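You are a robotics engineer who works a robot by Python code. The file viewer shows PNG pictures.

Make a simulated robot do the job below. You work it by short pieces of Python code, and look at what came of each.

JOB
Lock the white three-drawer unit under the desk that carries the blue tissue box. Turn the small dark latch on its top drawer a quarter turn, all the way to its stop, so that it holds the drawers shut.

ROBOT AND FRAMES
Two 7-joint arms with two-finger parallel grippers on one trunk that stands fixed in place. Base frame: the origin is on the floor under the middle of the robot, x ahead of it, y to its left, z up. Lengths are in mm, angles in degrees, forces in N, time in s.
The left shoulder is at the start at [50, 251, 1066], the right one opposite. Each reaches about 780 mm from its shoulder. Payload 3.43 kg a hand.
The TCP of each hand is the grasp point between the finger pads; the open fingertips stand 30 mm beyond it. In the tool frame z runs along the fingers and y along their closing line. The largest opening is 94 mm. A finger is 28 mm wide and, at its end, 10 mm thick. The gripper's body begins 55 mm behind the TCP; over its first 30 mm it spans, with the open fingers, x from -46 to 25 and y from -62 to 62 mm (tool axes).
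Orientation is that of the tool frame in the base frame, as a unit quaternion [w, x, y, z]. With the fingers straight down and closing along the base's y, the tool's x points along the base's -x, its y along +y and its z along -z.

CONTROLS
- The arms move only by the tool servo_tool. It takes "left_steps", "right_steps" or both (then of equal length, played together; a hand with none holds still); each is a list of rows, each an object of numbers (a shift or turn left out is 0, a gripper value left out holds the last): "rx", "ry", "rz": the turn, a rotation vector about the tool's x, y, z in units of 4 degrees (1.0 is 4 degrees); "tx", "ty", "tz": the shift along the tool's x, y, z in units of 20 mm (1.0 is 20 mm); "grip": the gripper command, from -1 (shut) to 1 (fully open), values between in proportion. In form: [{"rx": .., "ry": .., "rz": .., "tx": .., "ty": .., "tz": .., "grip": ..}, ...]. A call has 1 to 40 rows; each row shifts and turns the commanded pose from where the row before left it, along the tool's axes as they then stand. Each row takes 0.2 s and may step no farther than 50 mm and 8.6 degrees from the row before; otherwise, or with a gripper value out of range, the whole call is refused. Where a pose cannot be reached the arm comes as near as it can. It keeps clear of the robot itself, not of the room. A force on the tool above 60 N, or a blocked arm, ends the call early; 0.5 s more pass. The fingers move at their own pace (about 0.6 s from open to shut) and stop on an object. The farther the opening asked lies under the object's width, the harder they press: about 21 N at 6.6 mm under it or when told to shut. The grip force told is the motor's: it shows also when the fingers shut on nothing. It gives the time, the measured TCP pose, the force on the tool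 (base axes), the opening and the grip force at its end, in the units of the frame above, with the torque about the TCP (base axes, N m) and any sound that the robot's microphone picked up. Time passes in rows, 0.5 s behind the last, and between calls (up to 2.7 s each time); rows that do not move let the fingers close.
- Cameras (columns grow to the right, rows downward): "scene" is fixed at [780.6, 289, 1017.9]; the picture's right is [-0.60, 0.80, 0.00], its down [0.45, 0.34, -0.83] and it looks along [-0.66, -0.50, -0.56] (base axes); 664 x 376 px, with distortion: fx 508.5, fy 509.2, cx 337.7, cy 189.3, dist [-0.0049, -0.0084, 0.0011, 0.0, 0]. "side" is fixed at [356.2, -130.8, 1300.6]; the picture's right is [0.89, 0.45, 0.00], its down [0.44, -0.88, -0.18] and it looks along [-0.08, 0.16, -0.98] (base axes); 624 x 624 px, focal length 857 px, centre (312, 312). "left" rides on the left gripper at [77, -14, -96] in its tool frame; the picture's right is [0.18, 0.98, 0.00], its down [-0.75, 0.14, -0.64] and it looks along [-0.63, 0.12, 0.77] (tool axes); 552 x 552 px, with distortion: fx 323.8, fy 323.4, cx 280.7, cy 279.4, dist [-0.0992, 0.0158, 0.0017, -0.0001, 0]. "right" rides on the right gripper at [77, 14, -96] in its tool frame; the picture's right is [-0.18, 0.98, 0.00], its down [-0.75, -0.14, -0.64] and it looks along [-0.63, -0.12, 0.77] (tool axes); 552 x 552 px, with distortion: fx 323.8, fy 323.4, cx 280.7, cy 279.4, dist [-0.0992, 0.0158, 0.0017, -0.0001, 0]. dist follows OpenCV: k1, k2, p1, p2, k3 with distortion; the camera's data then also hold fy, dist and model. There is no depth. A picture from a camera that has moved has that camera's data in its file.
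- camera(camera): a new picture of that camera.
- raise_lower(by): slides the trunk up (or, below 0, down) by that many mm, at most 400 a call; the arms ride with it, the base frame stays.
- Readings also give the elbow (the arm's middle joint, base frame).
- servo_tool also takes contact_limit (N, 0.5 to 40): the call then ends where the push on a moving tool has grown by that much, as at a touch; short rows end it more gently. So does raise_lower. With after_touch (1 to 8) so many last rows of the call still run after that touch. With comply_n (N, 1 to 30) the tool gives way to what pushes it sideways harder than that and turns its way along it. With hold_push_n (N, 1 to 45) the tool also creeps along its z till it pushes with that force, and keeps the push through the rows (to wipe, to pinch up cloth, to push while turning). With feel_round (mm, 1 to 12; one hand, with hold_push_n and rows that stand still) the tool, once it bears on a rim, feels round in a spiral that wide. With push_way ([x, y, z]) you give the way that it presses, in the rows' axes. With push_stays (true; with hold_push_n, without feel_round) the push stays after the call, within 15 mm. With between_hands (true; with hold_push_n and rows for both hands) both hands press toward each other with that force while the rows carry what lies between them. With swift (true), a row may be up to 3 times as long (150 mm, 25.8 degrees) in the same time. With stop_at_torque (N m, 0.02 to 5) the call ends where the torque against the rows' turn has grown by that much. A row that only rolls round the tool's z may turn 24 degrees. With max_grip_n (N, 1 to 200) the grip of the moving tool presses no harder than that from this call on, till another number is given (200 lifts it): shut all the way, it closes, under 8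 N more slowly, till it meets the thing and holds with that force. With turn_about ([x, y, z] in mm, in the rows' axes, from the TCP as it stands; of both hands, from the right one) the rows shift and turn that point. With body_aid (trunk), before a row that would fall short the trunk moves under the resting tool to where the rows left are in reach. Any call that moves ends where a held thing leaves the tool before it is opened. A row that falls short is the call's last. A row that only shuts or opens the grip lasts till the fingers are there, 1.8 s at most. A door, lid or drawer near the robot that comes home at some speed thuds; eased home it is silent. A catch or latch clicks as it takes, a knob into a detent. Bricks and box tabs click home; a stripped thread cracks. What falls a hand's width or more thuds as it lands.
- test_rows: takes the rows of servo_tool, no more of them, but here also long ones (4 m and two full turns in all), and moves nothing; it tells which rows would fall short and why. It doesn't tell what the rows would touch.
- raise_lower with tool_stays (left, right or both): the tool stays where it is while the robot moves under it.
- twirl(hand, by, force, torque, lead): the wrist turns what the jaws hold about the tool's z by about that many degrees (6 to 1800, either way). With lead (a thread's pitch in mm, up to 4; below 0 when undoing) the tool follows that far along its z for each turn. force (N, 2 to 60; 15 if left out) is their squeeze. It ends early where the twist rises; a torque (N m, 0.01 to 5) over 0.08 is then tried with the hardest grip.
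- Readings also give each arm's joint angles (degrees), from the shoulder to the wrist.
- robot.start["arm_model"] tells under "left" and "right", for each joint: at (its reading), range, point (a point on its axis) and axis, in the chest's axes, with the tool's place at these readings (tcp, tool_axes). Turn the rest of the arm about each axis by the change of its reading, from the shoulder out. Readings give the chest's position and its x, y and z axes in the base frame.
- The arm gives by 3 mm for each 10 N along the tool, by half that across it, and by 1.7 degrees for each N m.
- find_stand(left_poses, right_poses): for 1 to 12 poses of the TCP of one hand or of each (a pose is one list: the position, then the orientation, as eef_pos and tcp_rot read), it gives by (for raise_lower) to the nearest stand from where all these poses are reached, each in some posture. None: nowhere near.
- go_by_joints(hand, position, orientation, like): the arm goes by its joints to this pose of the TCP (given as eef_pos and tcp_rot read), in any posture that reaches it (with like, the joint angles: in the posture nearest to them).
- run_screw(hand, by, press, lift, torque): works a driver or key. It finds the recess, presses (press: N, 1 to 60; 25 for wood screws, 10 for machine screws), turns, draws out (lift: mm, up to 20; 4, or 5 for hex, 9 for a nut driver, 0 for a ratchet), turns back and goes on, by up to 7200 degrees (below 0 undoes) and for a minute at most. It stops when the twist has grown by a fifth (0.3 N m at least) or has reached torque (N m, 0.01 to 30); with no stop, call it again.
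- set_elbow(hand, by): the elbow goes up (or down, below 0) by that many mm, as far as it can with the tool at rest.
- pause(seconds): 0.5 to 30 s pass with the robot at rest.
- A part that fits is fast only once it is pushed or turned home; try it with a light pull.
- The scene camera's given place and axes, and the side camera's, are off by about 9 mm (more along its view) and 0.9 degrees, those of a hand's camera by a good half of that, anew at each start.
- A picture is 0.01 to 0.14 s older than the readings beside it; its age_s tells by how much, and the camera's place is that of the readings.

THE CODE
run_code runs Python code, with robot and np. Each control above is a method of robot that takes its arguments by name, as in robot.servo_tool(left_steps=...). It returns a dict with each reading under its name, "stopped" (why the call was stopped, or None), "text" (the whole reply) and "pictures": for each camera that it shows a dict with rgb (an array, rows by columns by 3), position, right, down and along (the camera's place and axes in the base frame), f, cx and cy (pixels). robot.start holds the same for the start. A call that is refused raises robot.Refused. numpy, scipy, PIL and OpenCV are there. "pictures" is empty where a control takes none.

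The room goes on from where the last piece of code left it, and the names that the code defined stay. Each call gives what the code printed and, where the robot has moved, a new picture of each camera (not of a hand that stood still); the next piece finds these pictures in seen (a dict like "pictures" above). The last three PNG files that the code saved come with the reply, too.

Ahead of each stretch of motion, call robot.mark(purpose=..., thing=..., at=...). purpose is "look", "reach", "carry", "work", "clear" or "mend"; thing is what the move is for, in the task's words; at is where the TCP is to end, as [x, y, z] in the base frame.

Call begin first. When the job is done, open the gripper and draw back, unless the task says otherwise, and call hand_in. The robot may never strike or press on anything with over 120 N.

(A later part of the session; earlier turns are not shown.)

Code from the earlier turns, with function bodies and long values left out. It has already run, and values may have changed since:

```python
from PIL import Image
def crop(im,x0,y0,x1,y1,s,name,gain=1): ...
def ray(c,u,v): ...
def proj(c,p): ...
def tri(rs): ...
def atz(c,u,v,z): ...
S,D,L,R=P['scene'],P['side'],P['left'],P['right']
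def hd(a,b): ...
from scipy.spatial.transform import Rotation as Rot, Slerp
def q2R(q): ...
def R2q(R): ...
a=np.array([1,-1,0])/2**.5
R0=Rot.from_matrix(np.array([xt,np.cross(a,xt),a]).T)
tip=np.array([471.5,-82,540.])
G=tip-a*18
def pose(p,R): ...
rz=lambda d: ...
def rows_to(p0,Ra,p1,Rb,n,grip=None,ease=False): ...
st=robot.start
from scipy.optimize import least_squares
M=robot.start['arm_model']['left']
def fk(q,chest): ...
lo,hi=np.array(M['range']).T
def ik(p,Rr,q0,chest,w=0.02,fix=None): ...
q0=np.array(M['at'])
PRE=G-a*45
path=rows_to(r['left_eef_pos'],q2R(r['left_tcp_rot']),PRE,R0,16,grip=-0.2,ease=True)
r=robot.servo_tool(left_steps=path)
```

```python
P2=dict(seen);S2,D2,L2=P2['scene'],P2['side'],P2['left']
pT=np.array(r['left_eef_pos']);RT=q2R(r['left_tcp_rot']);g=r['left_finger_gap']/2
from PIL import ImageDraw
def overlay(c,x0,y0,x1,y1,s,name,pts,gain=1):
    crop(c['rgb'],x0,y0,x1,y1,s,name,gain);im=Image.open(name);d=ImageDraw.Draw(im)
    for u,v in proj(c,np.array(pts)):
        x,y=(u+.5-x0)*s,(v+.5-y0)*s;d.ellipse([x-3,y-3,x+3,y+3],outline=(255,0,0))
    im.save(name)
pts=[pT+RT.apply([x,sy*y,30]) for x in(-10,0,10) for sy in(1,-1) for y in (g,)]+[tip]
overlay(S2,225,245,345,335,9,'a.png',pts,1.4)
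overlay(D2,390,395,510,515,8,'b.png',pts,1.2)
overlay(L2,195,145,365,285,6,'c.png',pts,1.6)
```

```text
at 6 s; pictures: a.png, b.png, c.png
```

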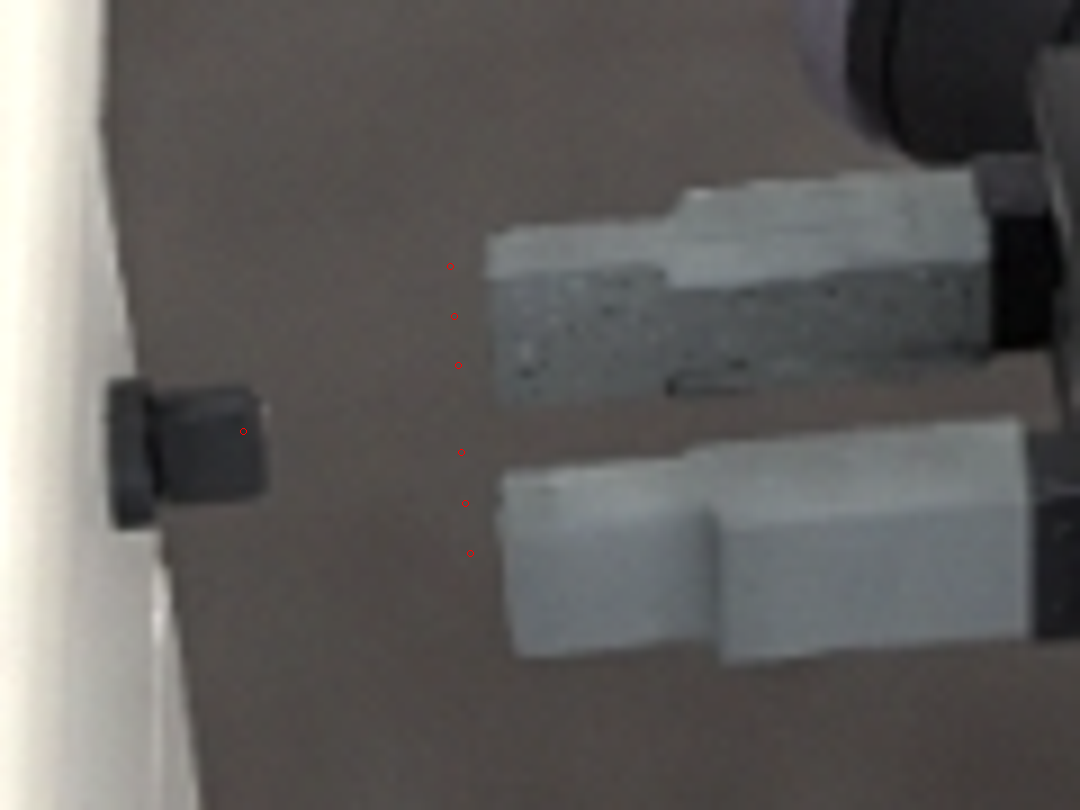

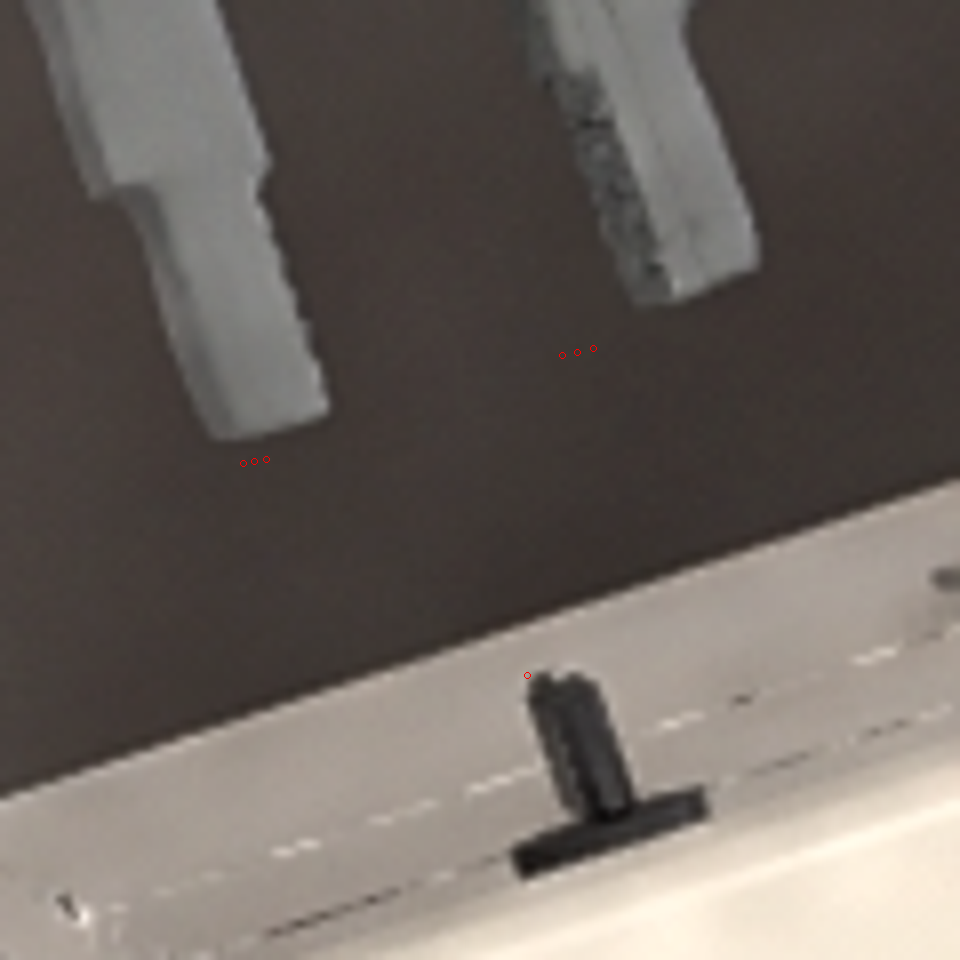

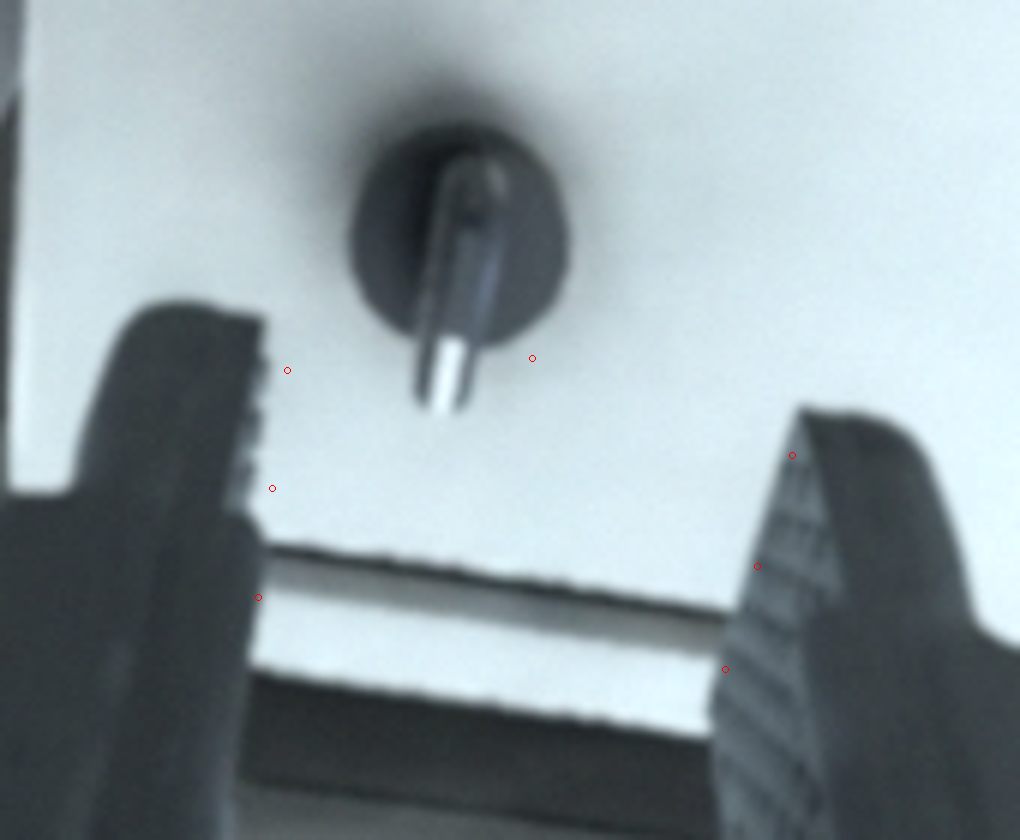

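```python
def un(x0,y0,s): return lambda x,y:np.array([x/s+x0-.5,y/s+y0-.5])
us,ud,ul=un(225,245,9),un(390,395,8),un(195,145,6)
W=lambda x,y,z:pT+RT.apply([x,y,z]);h=13
obs={'S':(S2,[(W(-h,-g,30),us(489,280)),(W(h,-g,30),us(497,405)),(W(-h,g,30),us(502,472))]),
'D':(D2,[(W(-h,-g,30),ud(331,410)),(W(-h,g,30),ud(677,299)),(W(h,g,30),ud(637,306))]),
'L':(L2,[(W(h,-g,30),ul(266,316)),(W(h,g,30),ul(802,406))])}
off={}
for k,(c,l) in obs.items():
    e=np.array([uv-proj(c,p)[0] for p,uv in l]);off[k]=e.mean(0);print(k,e.round(1).tolist())
for n,(s_,d_,l_) in dict(tip=(us(265,443),ud(560,675),ul(456,316)),base=(us(156,452),ud(606,818),ul(458,243))).items():
    rs=[ray(S2,*(s_-off['S'])),ray(D2,*(d_-off['D'])),ray(L2,*(l_-off['L']))]
    for idx in ((0,1,2),(0,1),(0,2),(1,2)):
        p,e=tri([rs[i] for i in idx]);print(n,idx,p.round(1),RT.inv().apply(p-pT).round(1),e)
# wing's roll against the vertical, and the seam's, on the front plane
def onplane(c,uv,p0):
    o,d=ray(c,*uv);return o+d*((p0-o)@a)/(d@a)
A_,B_=onplane(L2,ul(472,215)-off['L'],tip),onplane(L2,ul(440,412)-off['L'],tip);print('wing',RT.inv().apply(B_-A_))
for s in (1,-1):
    print(robot.test_rows(left_steps=[dict(tz=1.1)]*2+[dict(rz=2.0*s)]*13)['text'])
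crop(L2['rgb'],130,0,552,400,2,'a.png',1.3)
```

```text
S [[4.5, 3.1], [4.1, 2.7], [4.7, 3.9]]
D [[7.7, -6.1], [9.9, -6.1], [9.8, -6.3]]
L [[-4.4, -2.9], [-0.2, -2.4]]
tip (0, 1, 2) [469.7 -88.1 539.3] [-0.4 -4.2 64. ] [np.float64(0.8), np.float64(0.7), np.float64(0.6)]
tip (0, 1) [469.7 -88.3 538.2] [ 0.8 -4.3 64.2] [np.float64(0.5), np.float64(0.5)]
tip (0, 2) [469.4 -87.6 539.2] [-0.3 -4.  63.4] [np.float64(0.6), np.float64(0.6)]
tip (1, 2) [469.9 -88.7 540.2] [-1.3 -4.4 64.5] [np.float64(0.1), np.float64(0.1)]
base (0, 1, 2) [480.6 -99.4 539.3] [-0.3 -4.5 79.7] [np.float64(0.9), np.float64(0.9), np.float64(0.6)]
base (0, 1) [480.5 -99.8 538.1] [ 0.9 -4.8 79.9] [np.float64(0.6), np.float64(0.6)]
base (0, 2) [480.3 -98.8 539.3] [-0.3 -4.2 79. ] [np.float64(0.5), np.float64(0.5)]
base (1, 2) [ 480.9 -100.1  540.2] [-1.2 -4.8 80.4] [np.float64(0.3), np.float64(0.3)]
wing [-19.38217043   0.45573015   0.07676845]
every row is in reach
every row is in reach
at 6 s; pictures: scene, side, a.png
```

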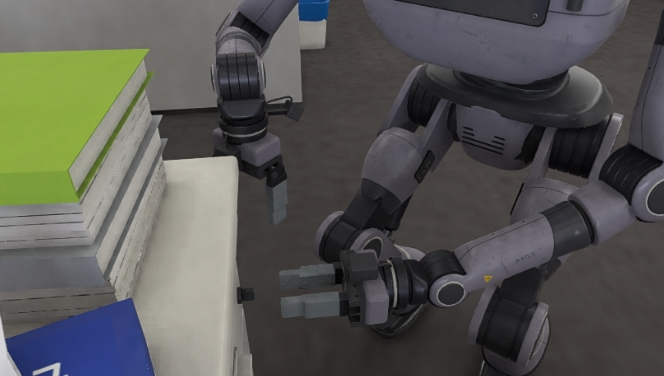

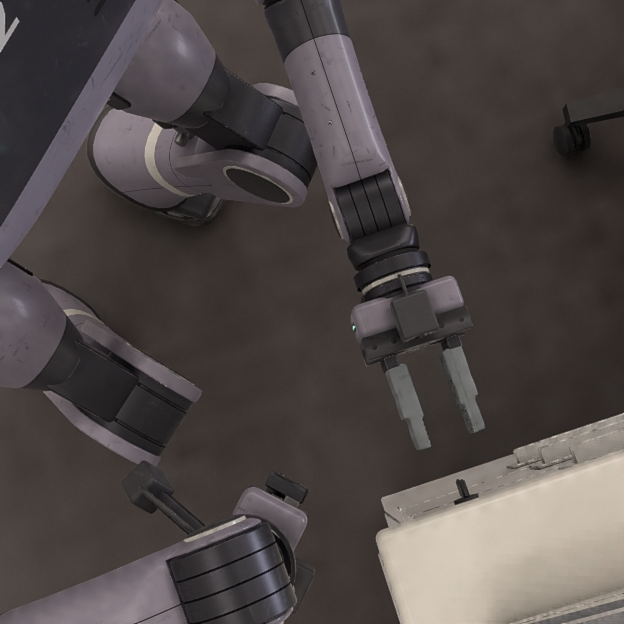

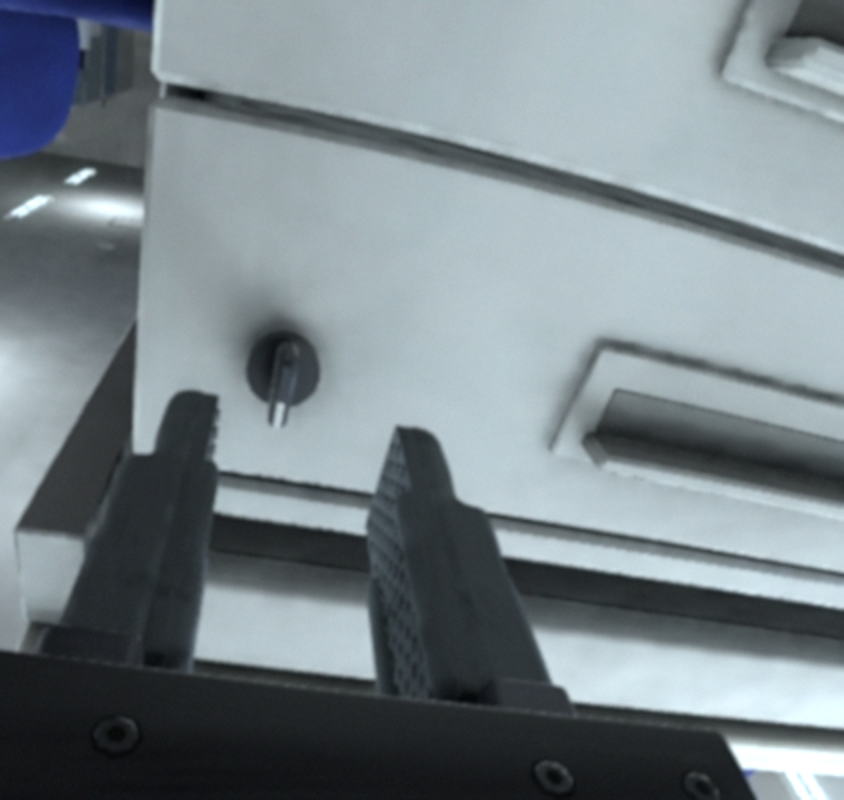

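```python
G=W(-0.3,-4.3,46)
robot.mark(purpose="reach",thing="small dark latch on the top drawer",at=[float(v) for v in G])
rows=[dict(tx=-0.015,ty=-2.3/20,tz=14/20,grip=-0.55),dict(ty=-2/20,tz=14/20),dict(tz=9/20),dict(tz=6/20),dict(tz=3/20)]
r=robot.servo_tool(left_steps=rows);print(r['text'],G)
def views():
    c={k:robot.camera(camera=k)['pictures'][k] for k in('scene','side','left')}
    crop(c['scene']['rgb'],215,250,315,340,8,'a.png',1.4);crop(c['side']['rgb'],410,425,510,525,8,'b.png',1.2);crop(c['left']['rgb'],190,150,370,320,5,'c.png',1.6);return c
P3=views()
```

```text
clock: 7.4
left_eef_pos: [456.7, -74.1, 539.1]
left_tcp_rot: [0.654, 0.271, 0.652, -0.271]
left_contact_force: [0.5, -0.5, 0.1]
left_moment: [0.01, 0.01, -0.02]
left_finger_gap: 21.5
left_gripper_force: 0.1
left_joint angles: [12.8, -1.1, -46.3, 57.1, 1.8, 23.2, 6.7]
left_elbow: [129.4, 231.3, 670.0]
right_eef_pos: [341.6, -214.1, 575.4]
right_tcp_rot: [0.0, 0.0, 1.0, 0.0]
right_contact_force: [0.5, 0.2, -0.6]
right_moment: [0.02, 0.03, 0.03]
right_finger_gap: 93.9
right_gripper_force: 0.0
right_joint angles: [18.4, 36.6, -41.6, 114.5, 40.1, -100.9, 48.2]
right_elbow: [142.9, -416.6, 726.1]
left joints allow a turn about the tool's z of: [10.0, -200.0]
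trunk travel left (down, up): [-172.0, 260.0]
chest position: [0.1, -0.4, 956.9]
chest axes: [[1.0, 0.0, 0.0], [0.0, 1.0, 0.0], [0.0, 0.0, 1.0]] [456.84878766 -75.51373017 539.17340961]
at 7 s; pictures: scene, left, side, a.png, b.png, c.png
```

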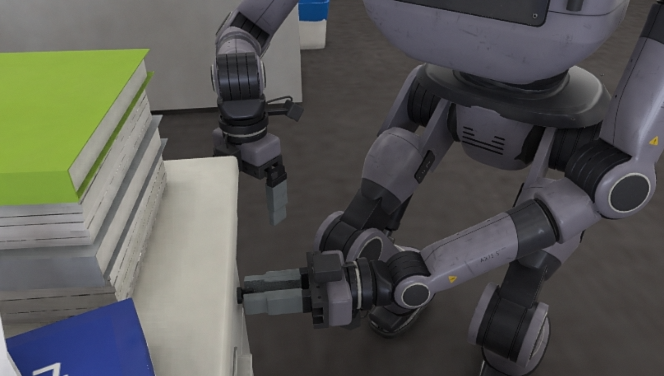

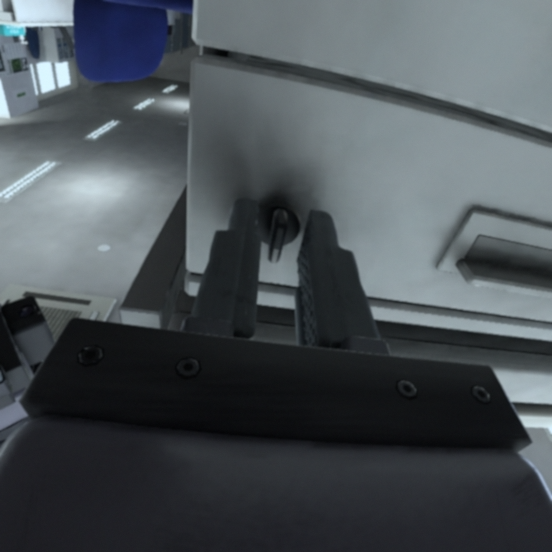

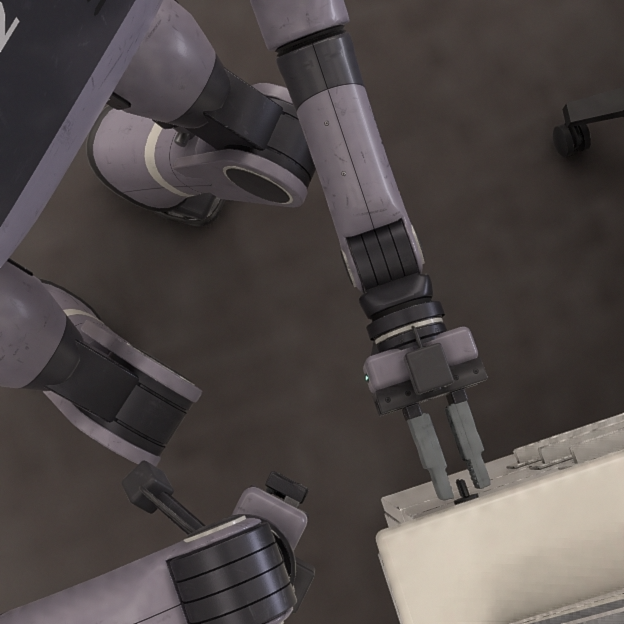

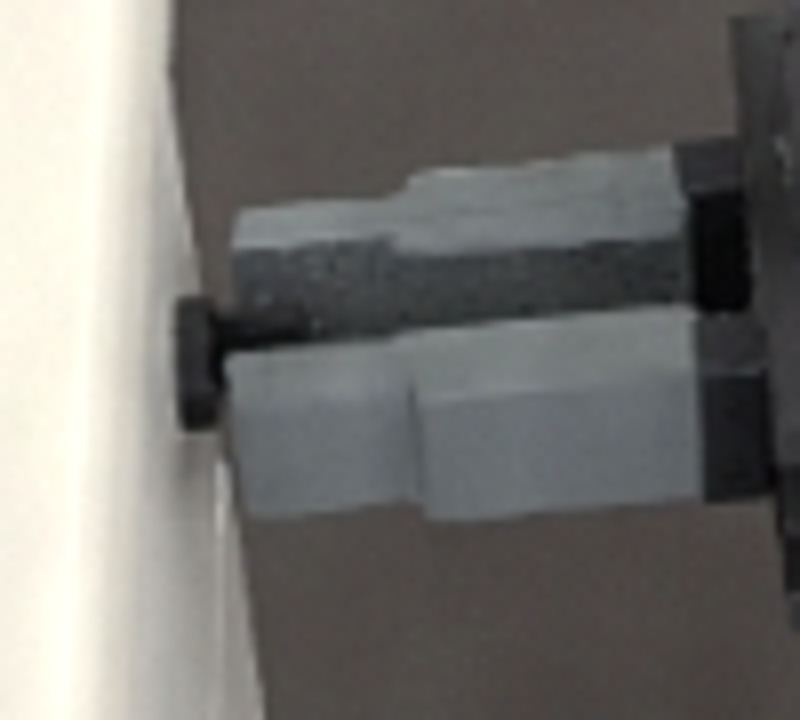

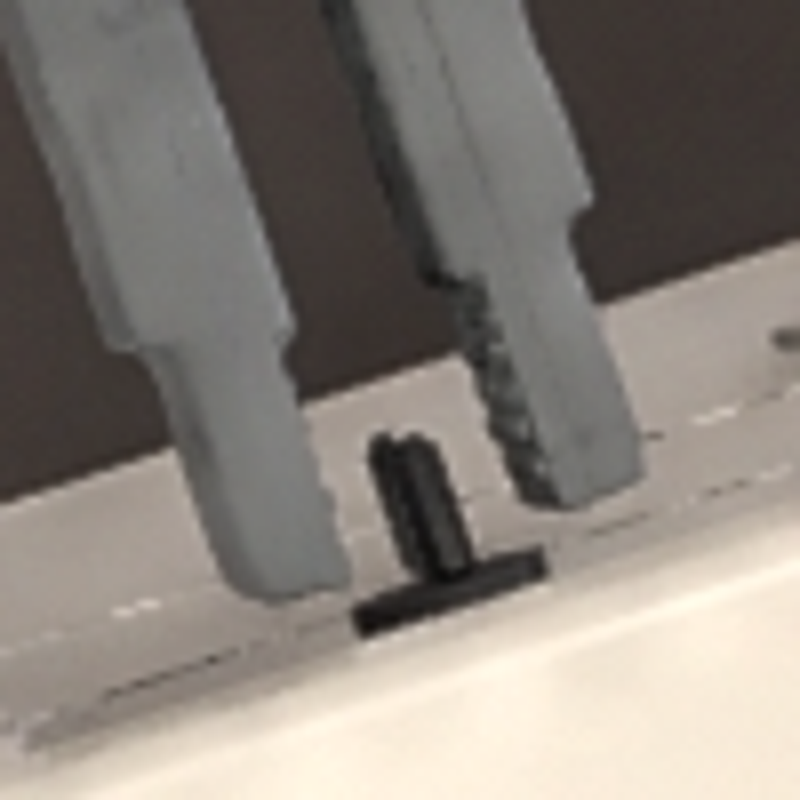

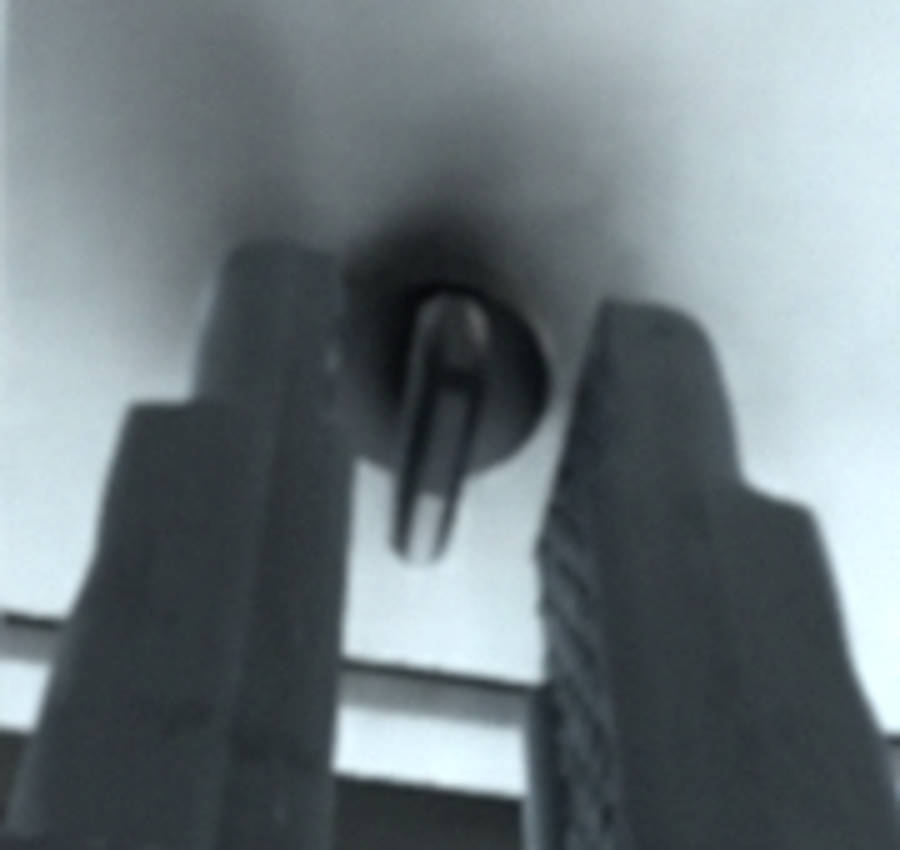

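```python
r=robot.servo_tool(left_steps=[dict(ty=-0.9/20,tz=1.2/20,grip=-1),dict(grip=-1),dict(),dict()]);print(r['text'])
for s in (1,-1):
    print(robot.test_rows(left_steps=[dict(rz=1.0*s)]*25)['text'])
P4=views()
```

```text
clock: 8.3
left_eef_pos: [457.7, -74.8, 539.6]
left_tcp_rot: [0.653, 0.27, 0.653, -0.271]
left_contact_force: [-0.8, -1.0, -0.2]
left_mean force: [0.14, -0.03, 0.15]
left_moment: [0.0, 0.02, 0.04]
left_finger_gap: 5.4
left_gripper_force: 20.8
left_joint angles: [12.9, -1.4, -46.3, 56.6, 1.8, 23.4, 6.6]
left_elbow: [130.3, 228.9, 669.3]
right_eef_pos: [341.6, -214.1, 575.4]
right_tcp_rot: [0.0, 0.0, 1.0, 0.0]
right_contact_force: [-0.3, 0.2, 1.0]
right_mean force: [-0.03, 0.34, -0.12]
right_moment: [0.02, 0.02, -0.01]
right_finger_gap: 93.9
right_gripper_force: 0.1
right_joint angles: [18.4, 36.6, -41.6, 114.5, 40.1, -100.9, 48.2]
right_elbow: [142.9, -416.6, 726.1]
left joints allow a turn about the tool's z of: [10.0, -200.0]
trunk travel left (down, up): [-172.0, 260.0]
chest position: [0.1, -0.4, 956.9]
chest axes: [[1.0, 0.0, -0.0001], [0.0, 1.0, 0.0], [0.0001, 0.0, 1.0]]
every row is in reach
every row is in reach
at 8 s; pictures: scene, left, side, a.png, b.png, c.png
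```

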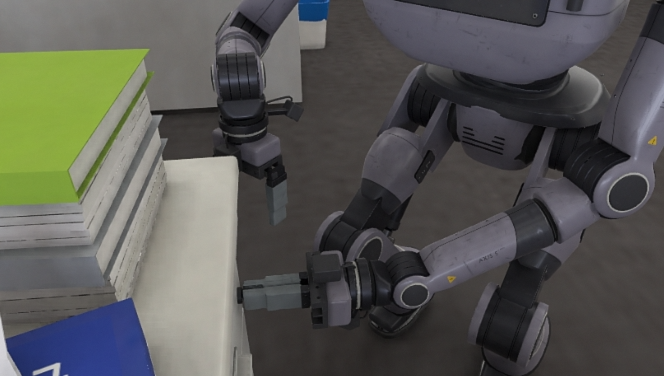

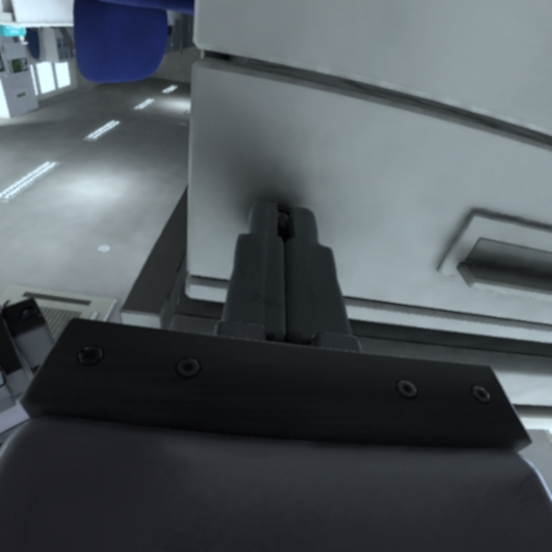

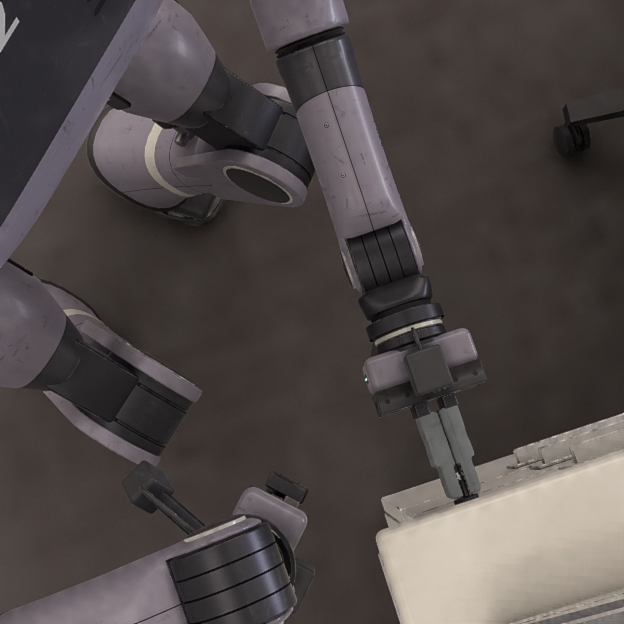

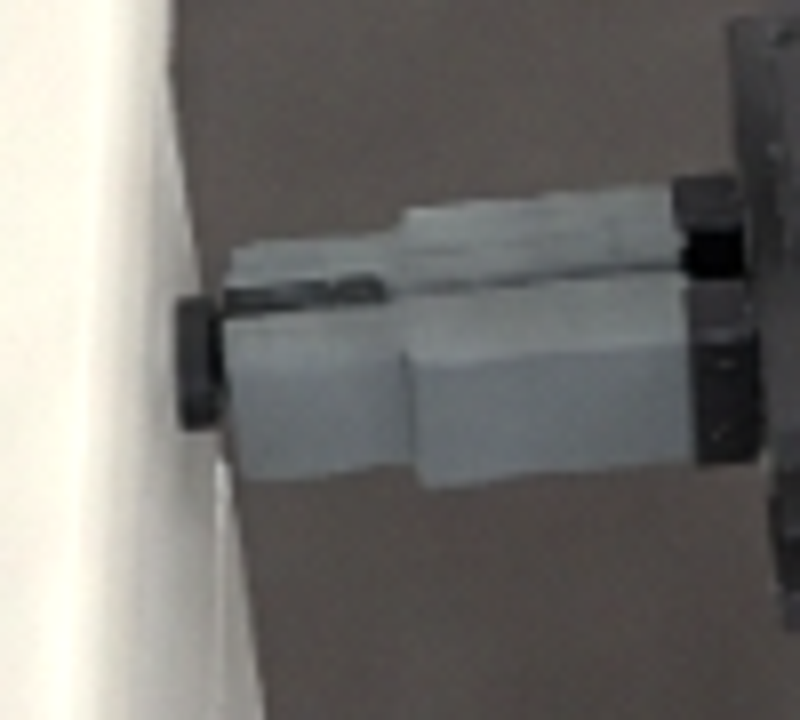

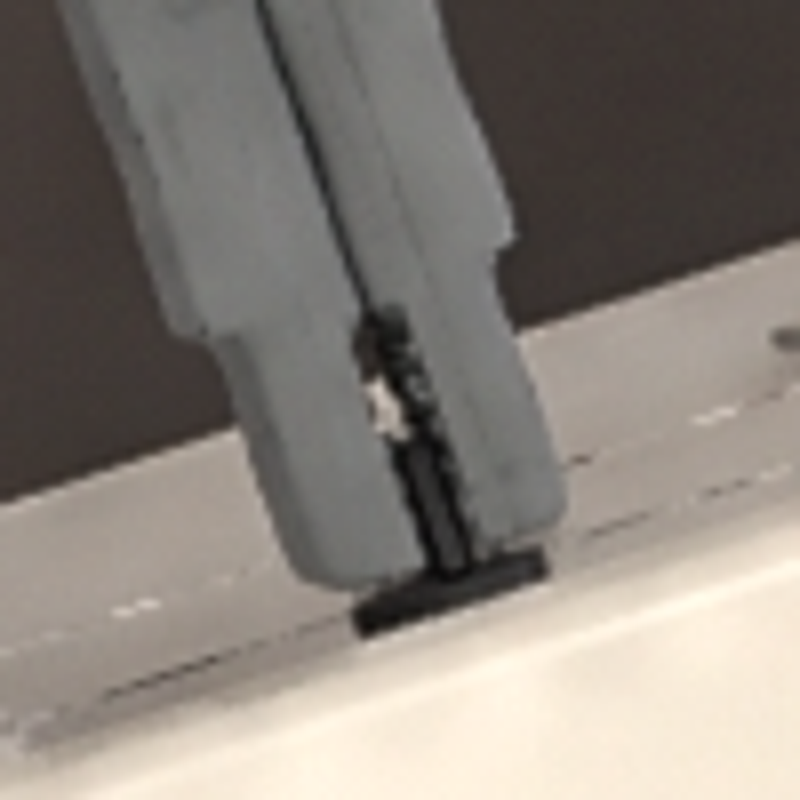

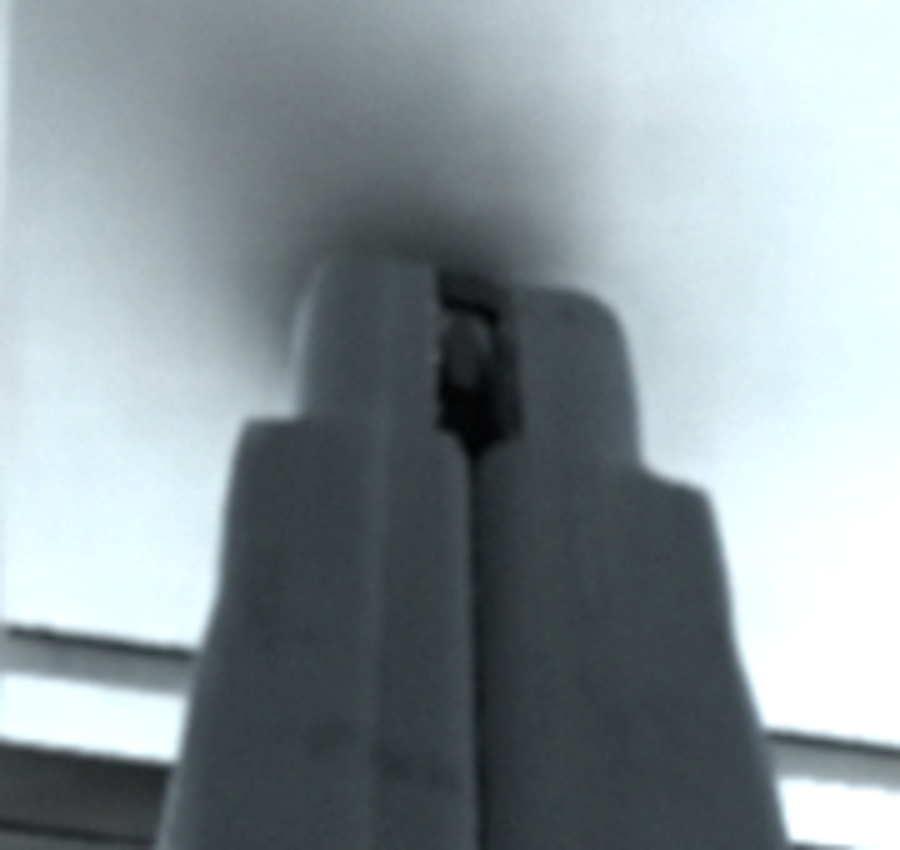

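```python
Rg=q2R(r['left_tcp_rot']);pg=np.array(r['left_eef_pos'])
def rep(r):
    print(r['text']);Rn=q2R(r['left_tcp_rot'])
    print('turned',np.degrees((Rg.inv()*Rn).as_rotvec()).round(1),'shift',Rg.inv().apply(np.array(r['left_eef_pos'])-pg).round(1),'torque z',round(float(np.array(r['left_moment'])@a),3),r['stopped'])
robot.mark(purpose="work",thing="small dark latch on the top drawer",at=[float(v) for v in pg])
rows=[dict(rz=0.5)]*5+[dict(rz=1.0)]*2+[dict(rz=1.5)]*10+[dict(rz=1.0)]+[dict(rz=0.5)]*8
r=robot.servo_tool(left_steps=rows,stop_at_torque=0.2);rep(r)
P5=views()
```

```text
clock: 13.5
left_eef_pos: [457.8, -74.7, 540.6]
left_tcp_rot: [0.652, 0.653, 0.271, 0.272]
left_contact_force: [0.9, 0.6, 0.1]
left_moment: [-0.08, 0.13, -0.1]
left_finger_gap: 5.4
left_gripper_force: 21.3
left_joint angles: [12.0, -2.2, -43.9, 57.1, -3.1, 22.9, -80.5]
left_elbow: [126.6, 225.9, 671.8]
right_eef_pos: [341.6, -214.1, 575.4]
right_tcp_rot: [0.0, 0.0, 1.0, 0.0]
right_contact_force: [0.2, 0.3, -0.2]
right_moment: [0.02, -0.03, 0.0]
right_finger_gap: 93.9
right_gripper_force: 0.1
right_joint angles: [18.4, 36.6, -41.6, 114.5, 40.1, -100.9, 48.2]
right_elbow: [142.9, -416.6, 726.1]
left joints allow a turn about the tool's z of: [0.0, -290.0]
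trunk travel left (down, up): [-172.0, 260.0]
chest position: [0.1, -0.4, 957.2]
chest axes: [[1.0, 0.0, -0.0001], [0.0, 1.0, 0.0], [0.0001, 0.0, 1.0]]
heard: click
stopped in row 24 (left hand): the torque grew by the amount asked; the commanded pose is now the measured one
turned [-0.1  0.2 90.2] shift [-1.   0.1  0. ] torque z -0.148 stopped in row 24 (left hand): the torque grew by the amount asked; the commanded pose is now the measured one
at 14 s; pictures: scene, left, side, a.png, b.png, c.png
```

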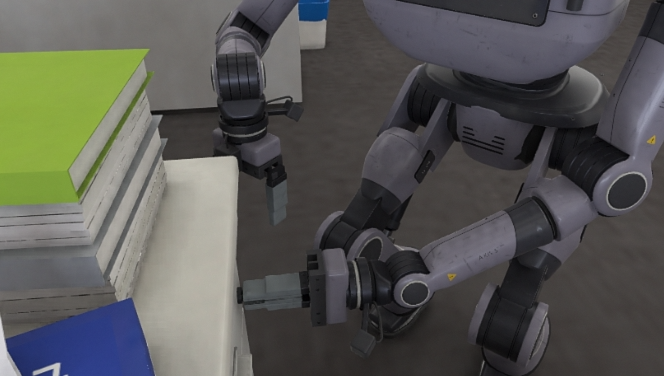

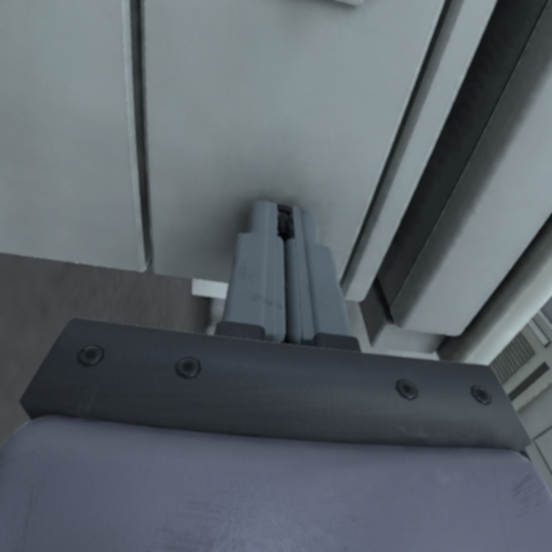

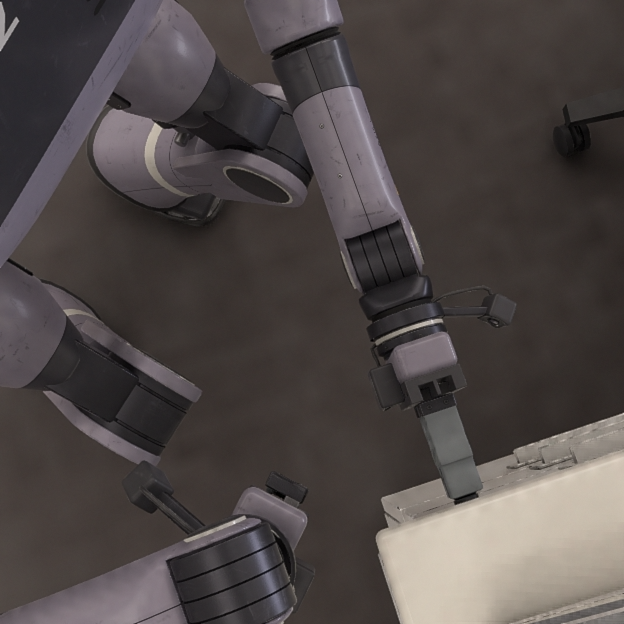

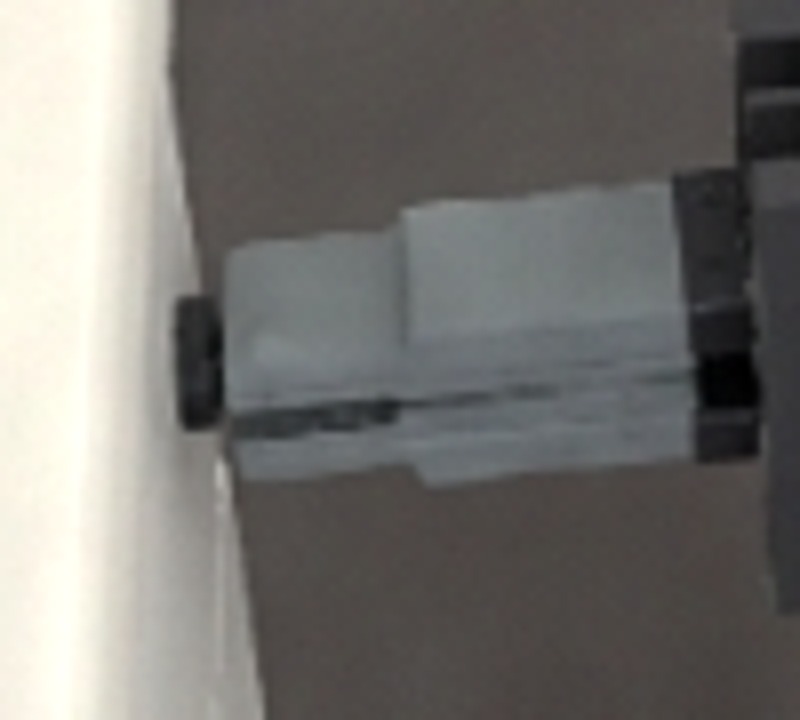

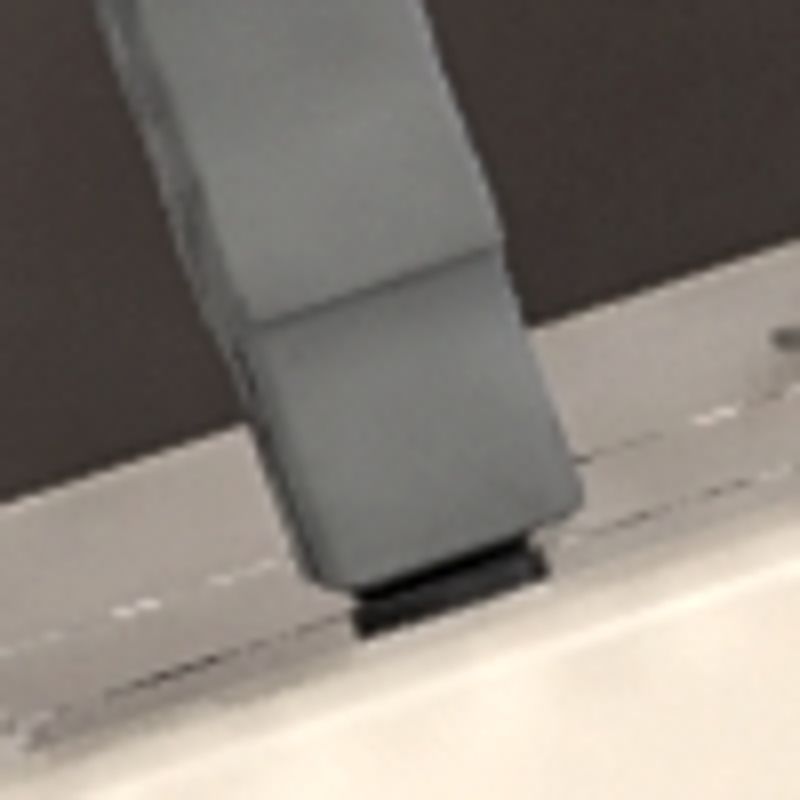

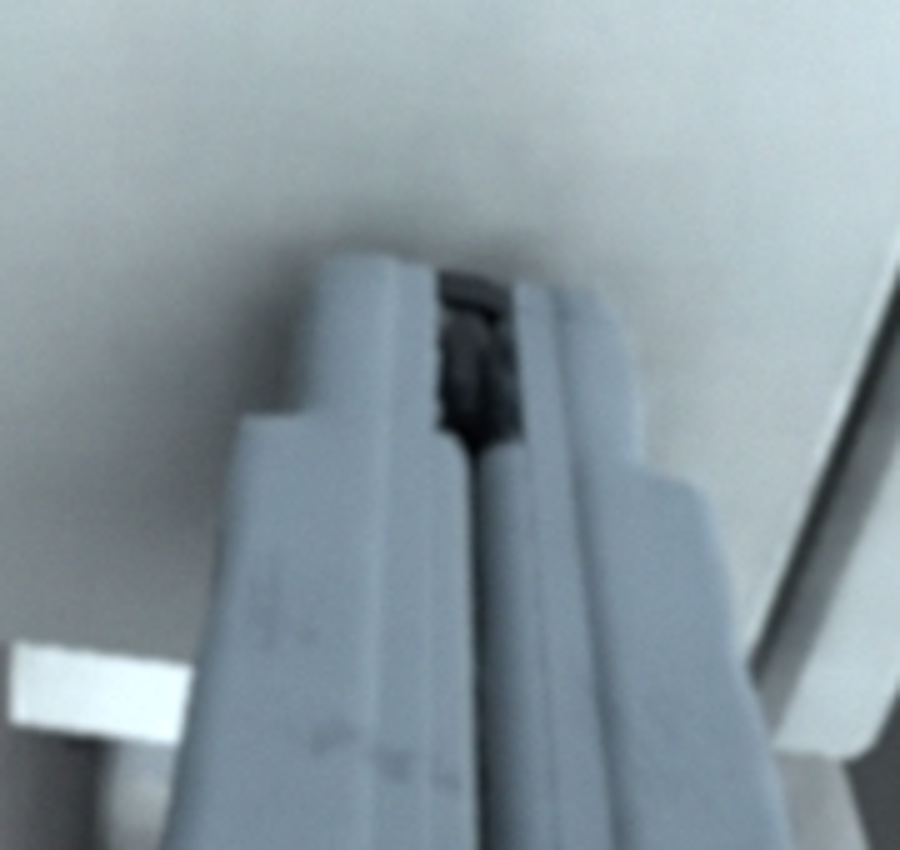

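```python
END=np.array(r['left_eef_pos'])-a*90
rows=[dict(grip=-0.4),dict(tz=-0.3),dict(tz=-0.7),dict(tz=-1.2,grip=1),dict(tz=-1.2),dict(tz=-0.8),dict(tz=-0.3)]
t=robot.test_rows(left_steps=rows)['text'];print(t)
if 'every row' in t:
    robot.mark(purpose="clear",thing="small dark latch on the top drawer",at=[float(v) for v in END])
    r=robot.servo_tool(left_steps=rows);rep(r)
    P6=views();u,v=proj(P6['left'],np.array([475,-94,539.3]))[0].astype(int)
    crop(P6['left']['rgb'],u-50,v-50,u+50,v+50,8,'c.png',1.5);print(u,v)
```

```text
every row is in reach
clock: 16.4
left_eef_pos: [393.5, -12.6, 539.9]
left_tcp_rot: [0.651, 0.653, 0.274, 0.272]
left_contact_force: [-0.5, 0.1, 0.6]
left_moment: [0.0, -0.01, 0.02]
left_finger_gap: 94.0
left_gripper_force: 0.0
left_joint angles: [4.3, 15.2, -53.3, 77.1, 24.2, 22.3, -99.9]
left_elbow: [82.0, 313.2, 665.0]
right_eef_pos: [341.7, -214.1, 575.5]
right_tcp_rot: [0.0, 0.0, 1.0, 0.0]
right_contact_force: [0.5, -0.3, -0.5]
right_moment: [0.01, 0.03, -0.04]
right_finger_gap: 93.9
right_gripper_force: 0.1
right_joint angles: [18.4, 36.6, -41.6, 114.5, 40.1, -100.9, 48.2]
right_elbow: [142.9, -416.6, 726.1]
left joints allow a turn about the tool's z of: [0.0, -300.0]
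trunk travel left (down, up): [-172.0, 260.0]
chest position: [0.2, -0.4, 957.1]
chest axes: [[1.0, 0.0, -0.0001], [0.0, 1.0, -0.0001], [0.0001, 0.0001, 1.0]]
turned [-0.2  0.5 90. ] shift [ -0.3  -1.4 -89.4] torque z 0.007 None
279 165
at 16 s; pictures: scene, left, side, a.png, b.png, c.png
```

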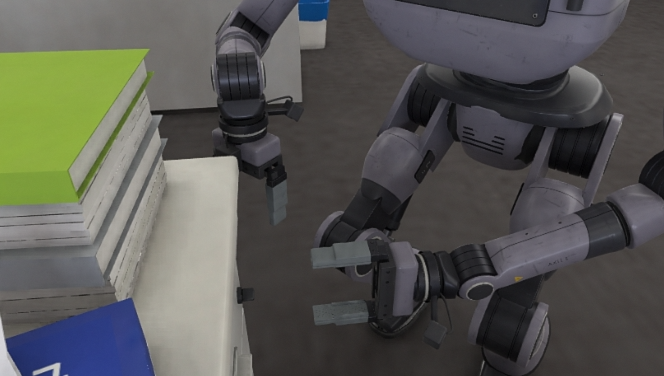

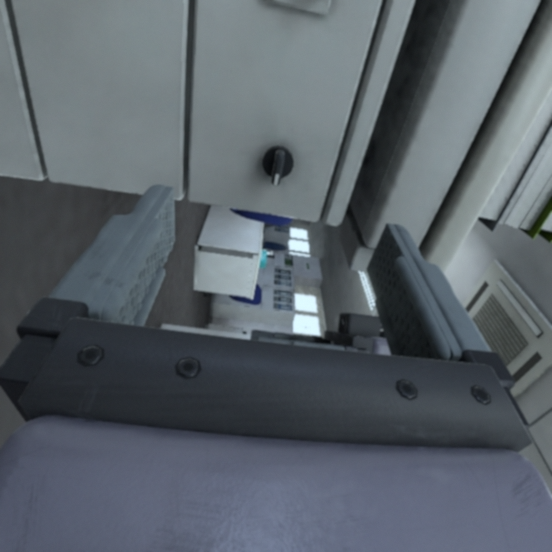

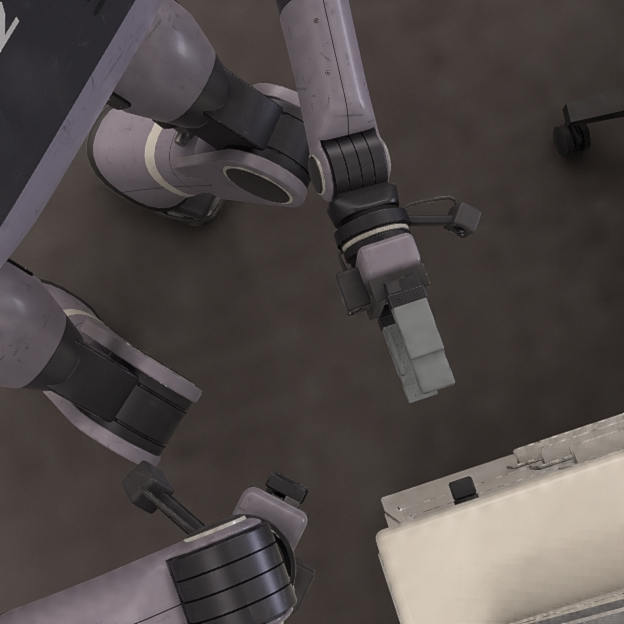

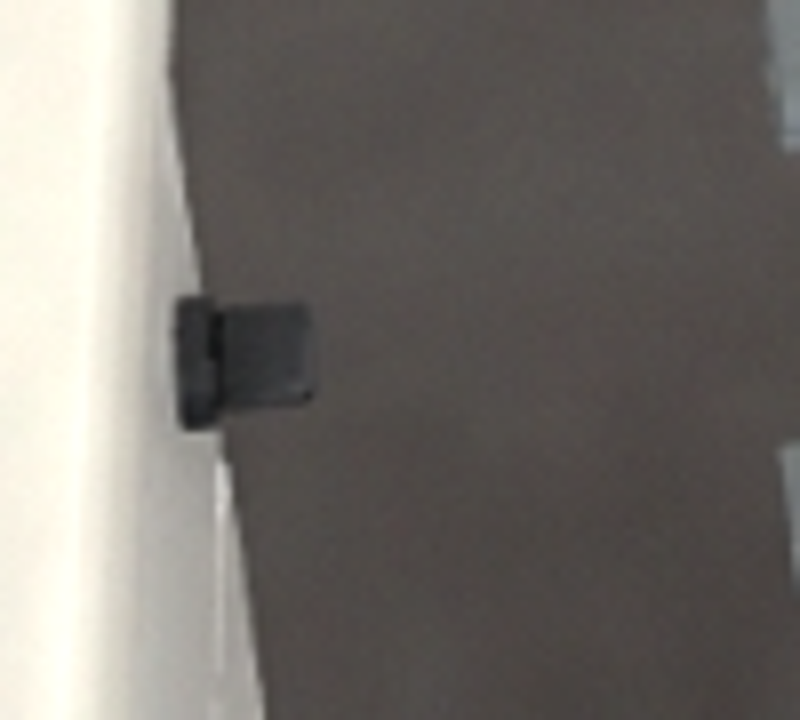

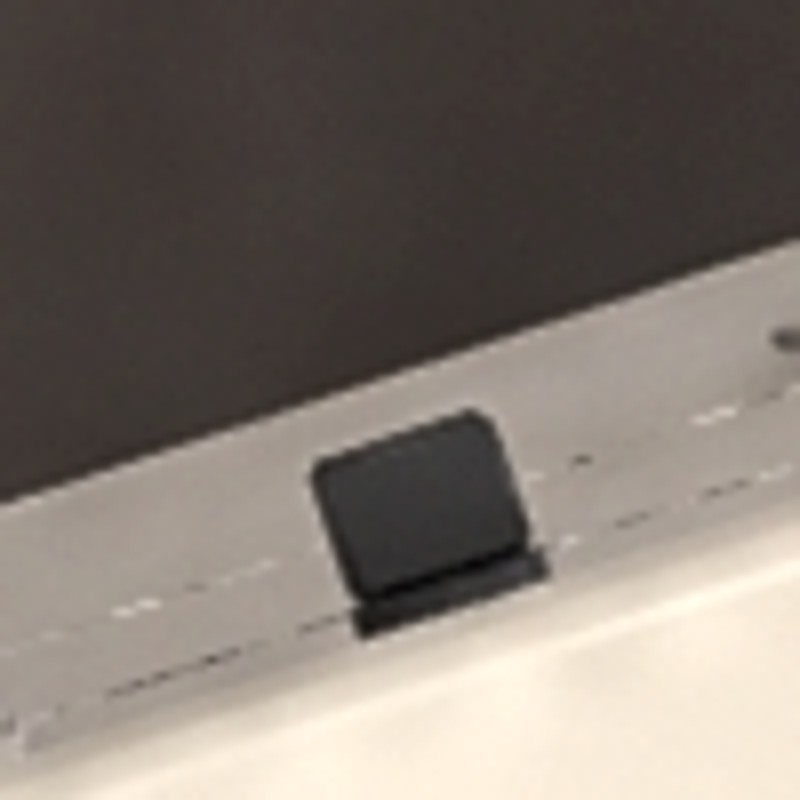

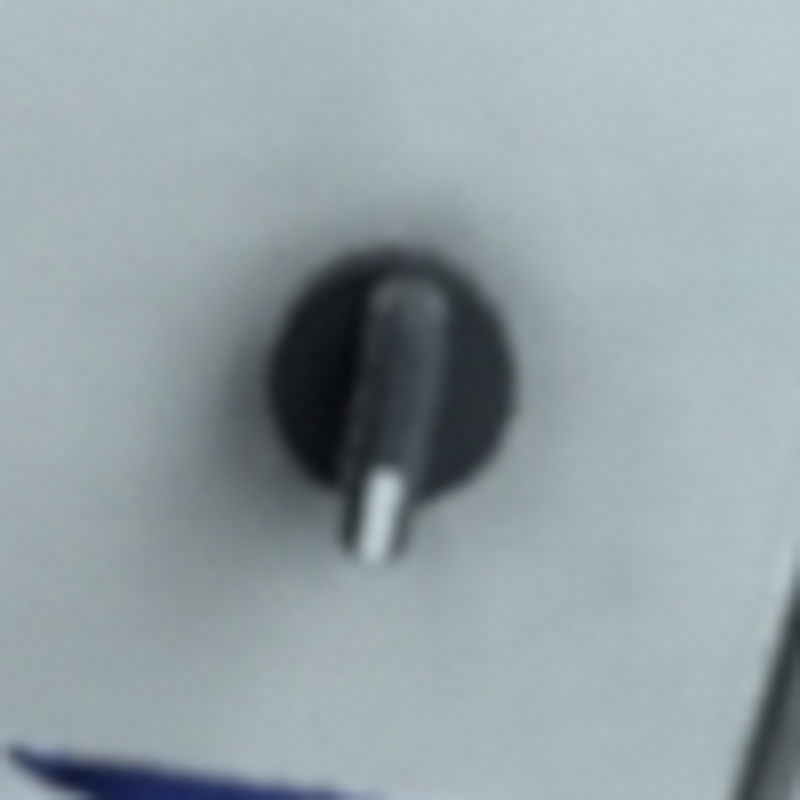

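Request:
hand_in()

```text
Handed in.
```

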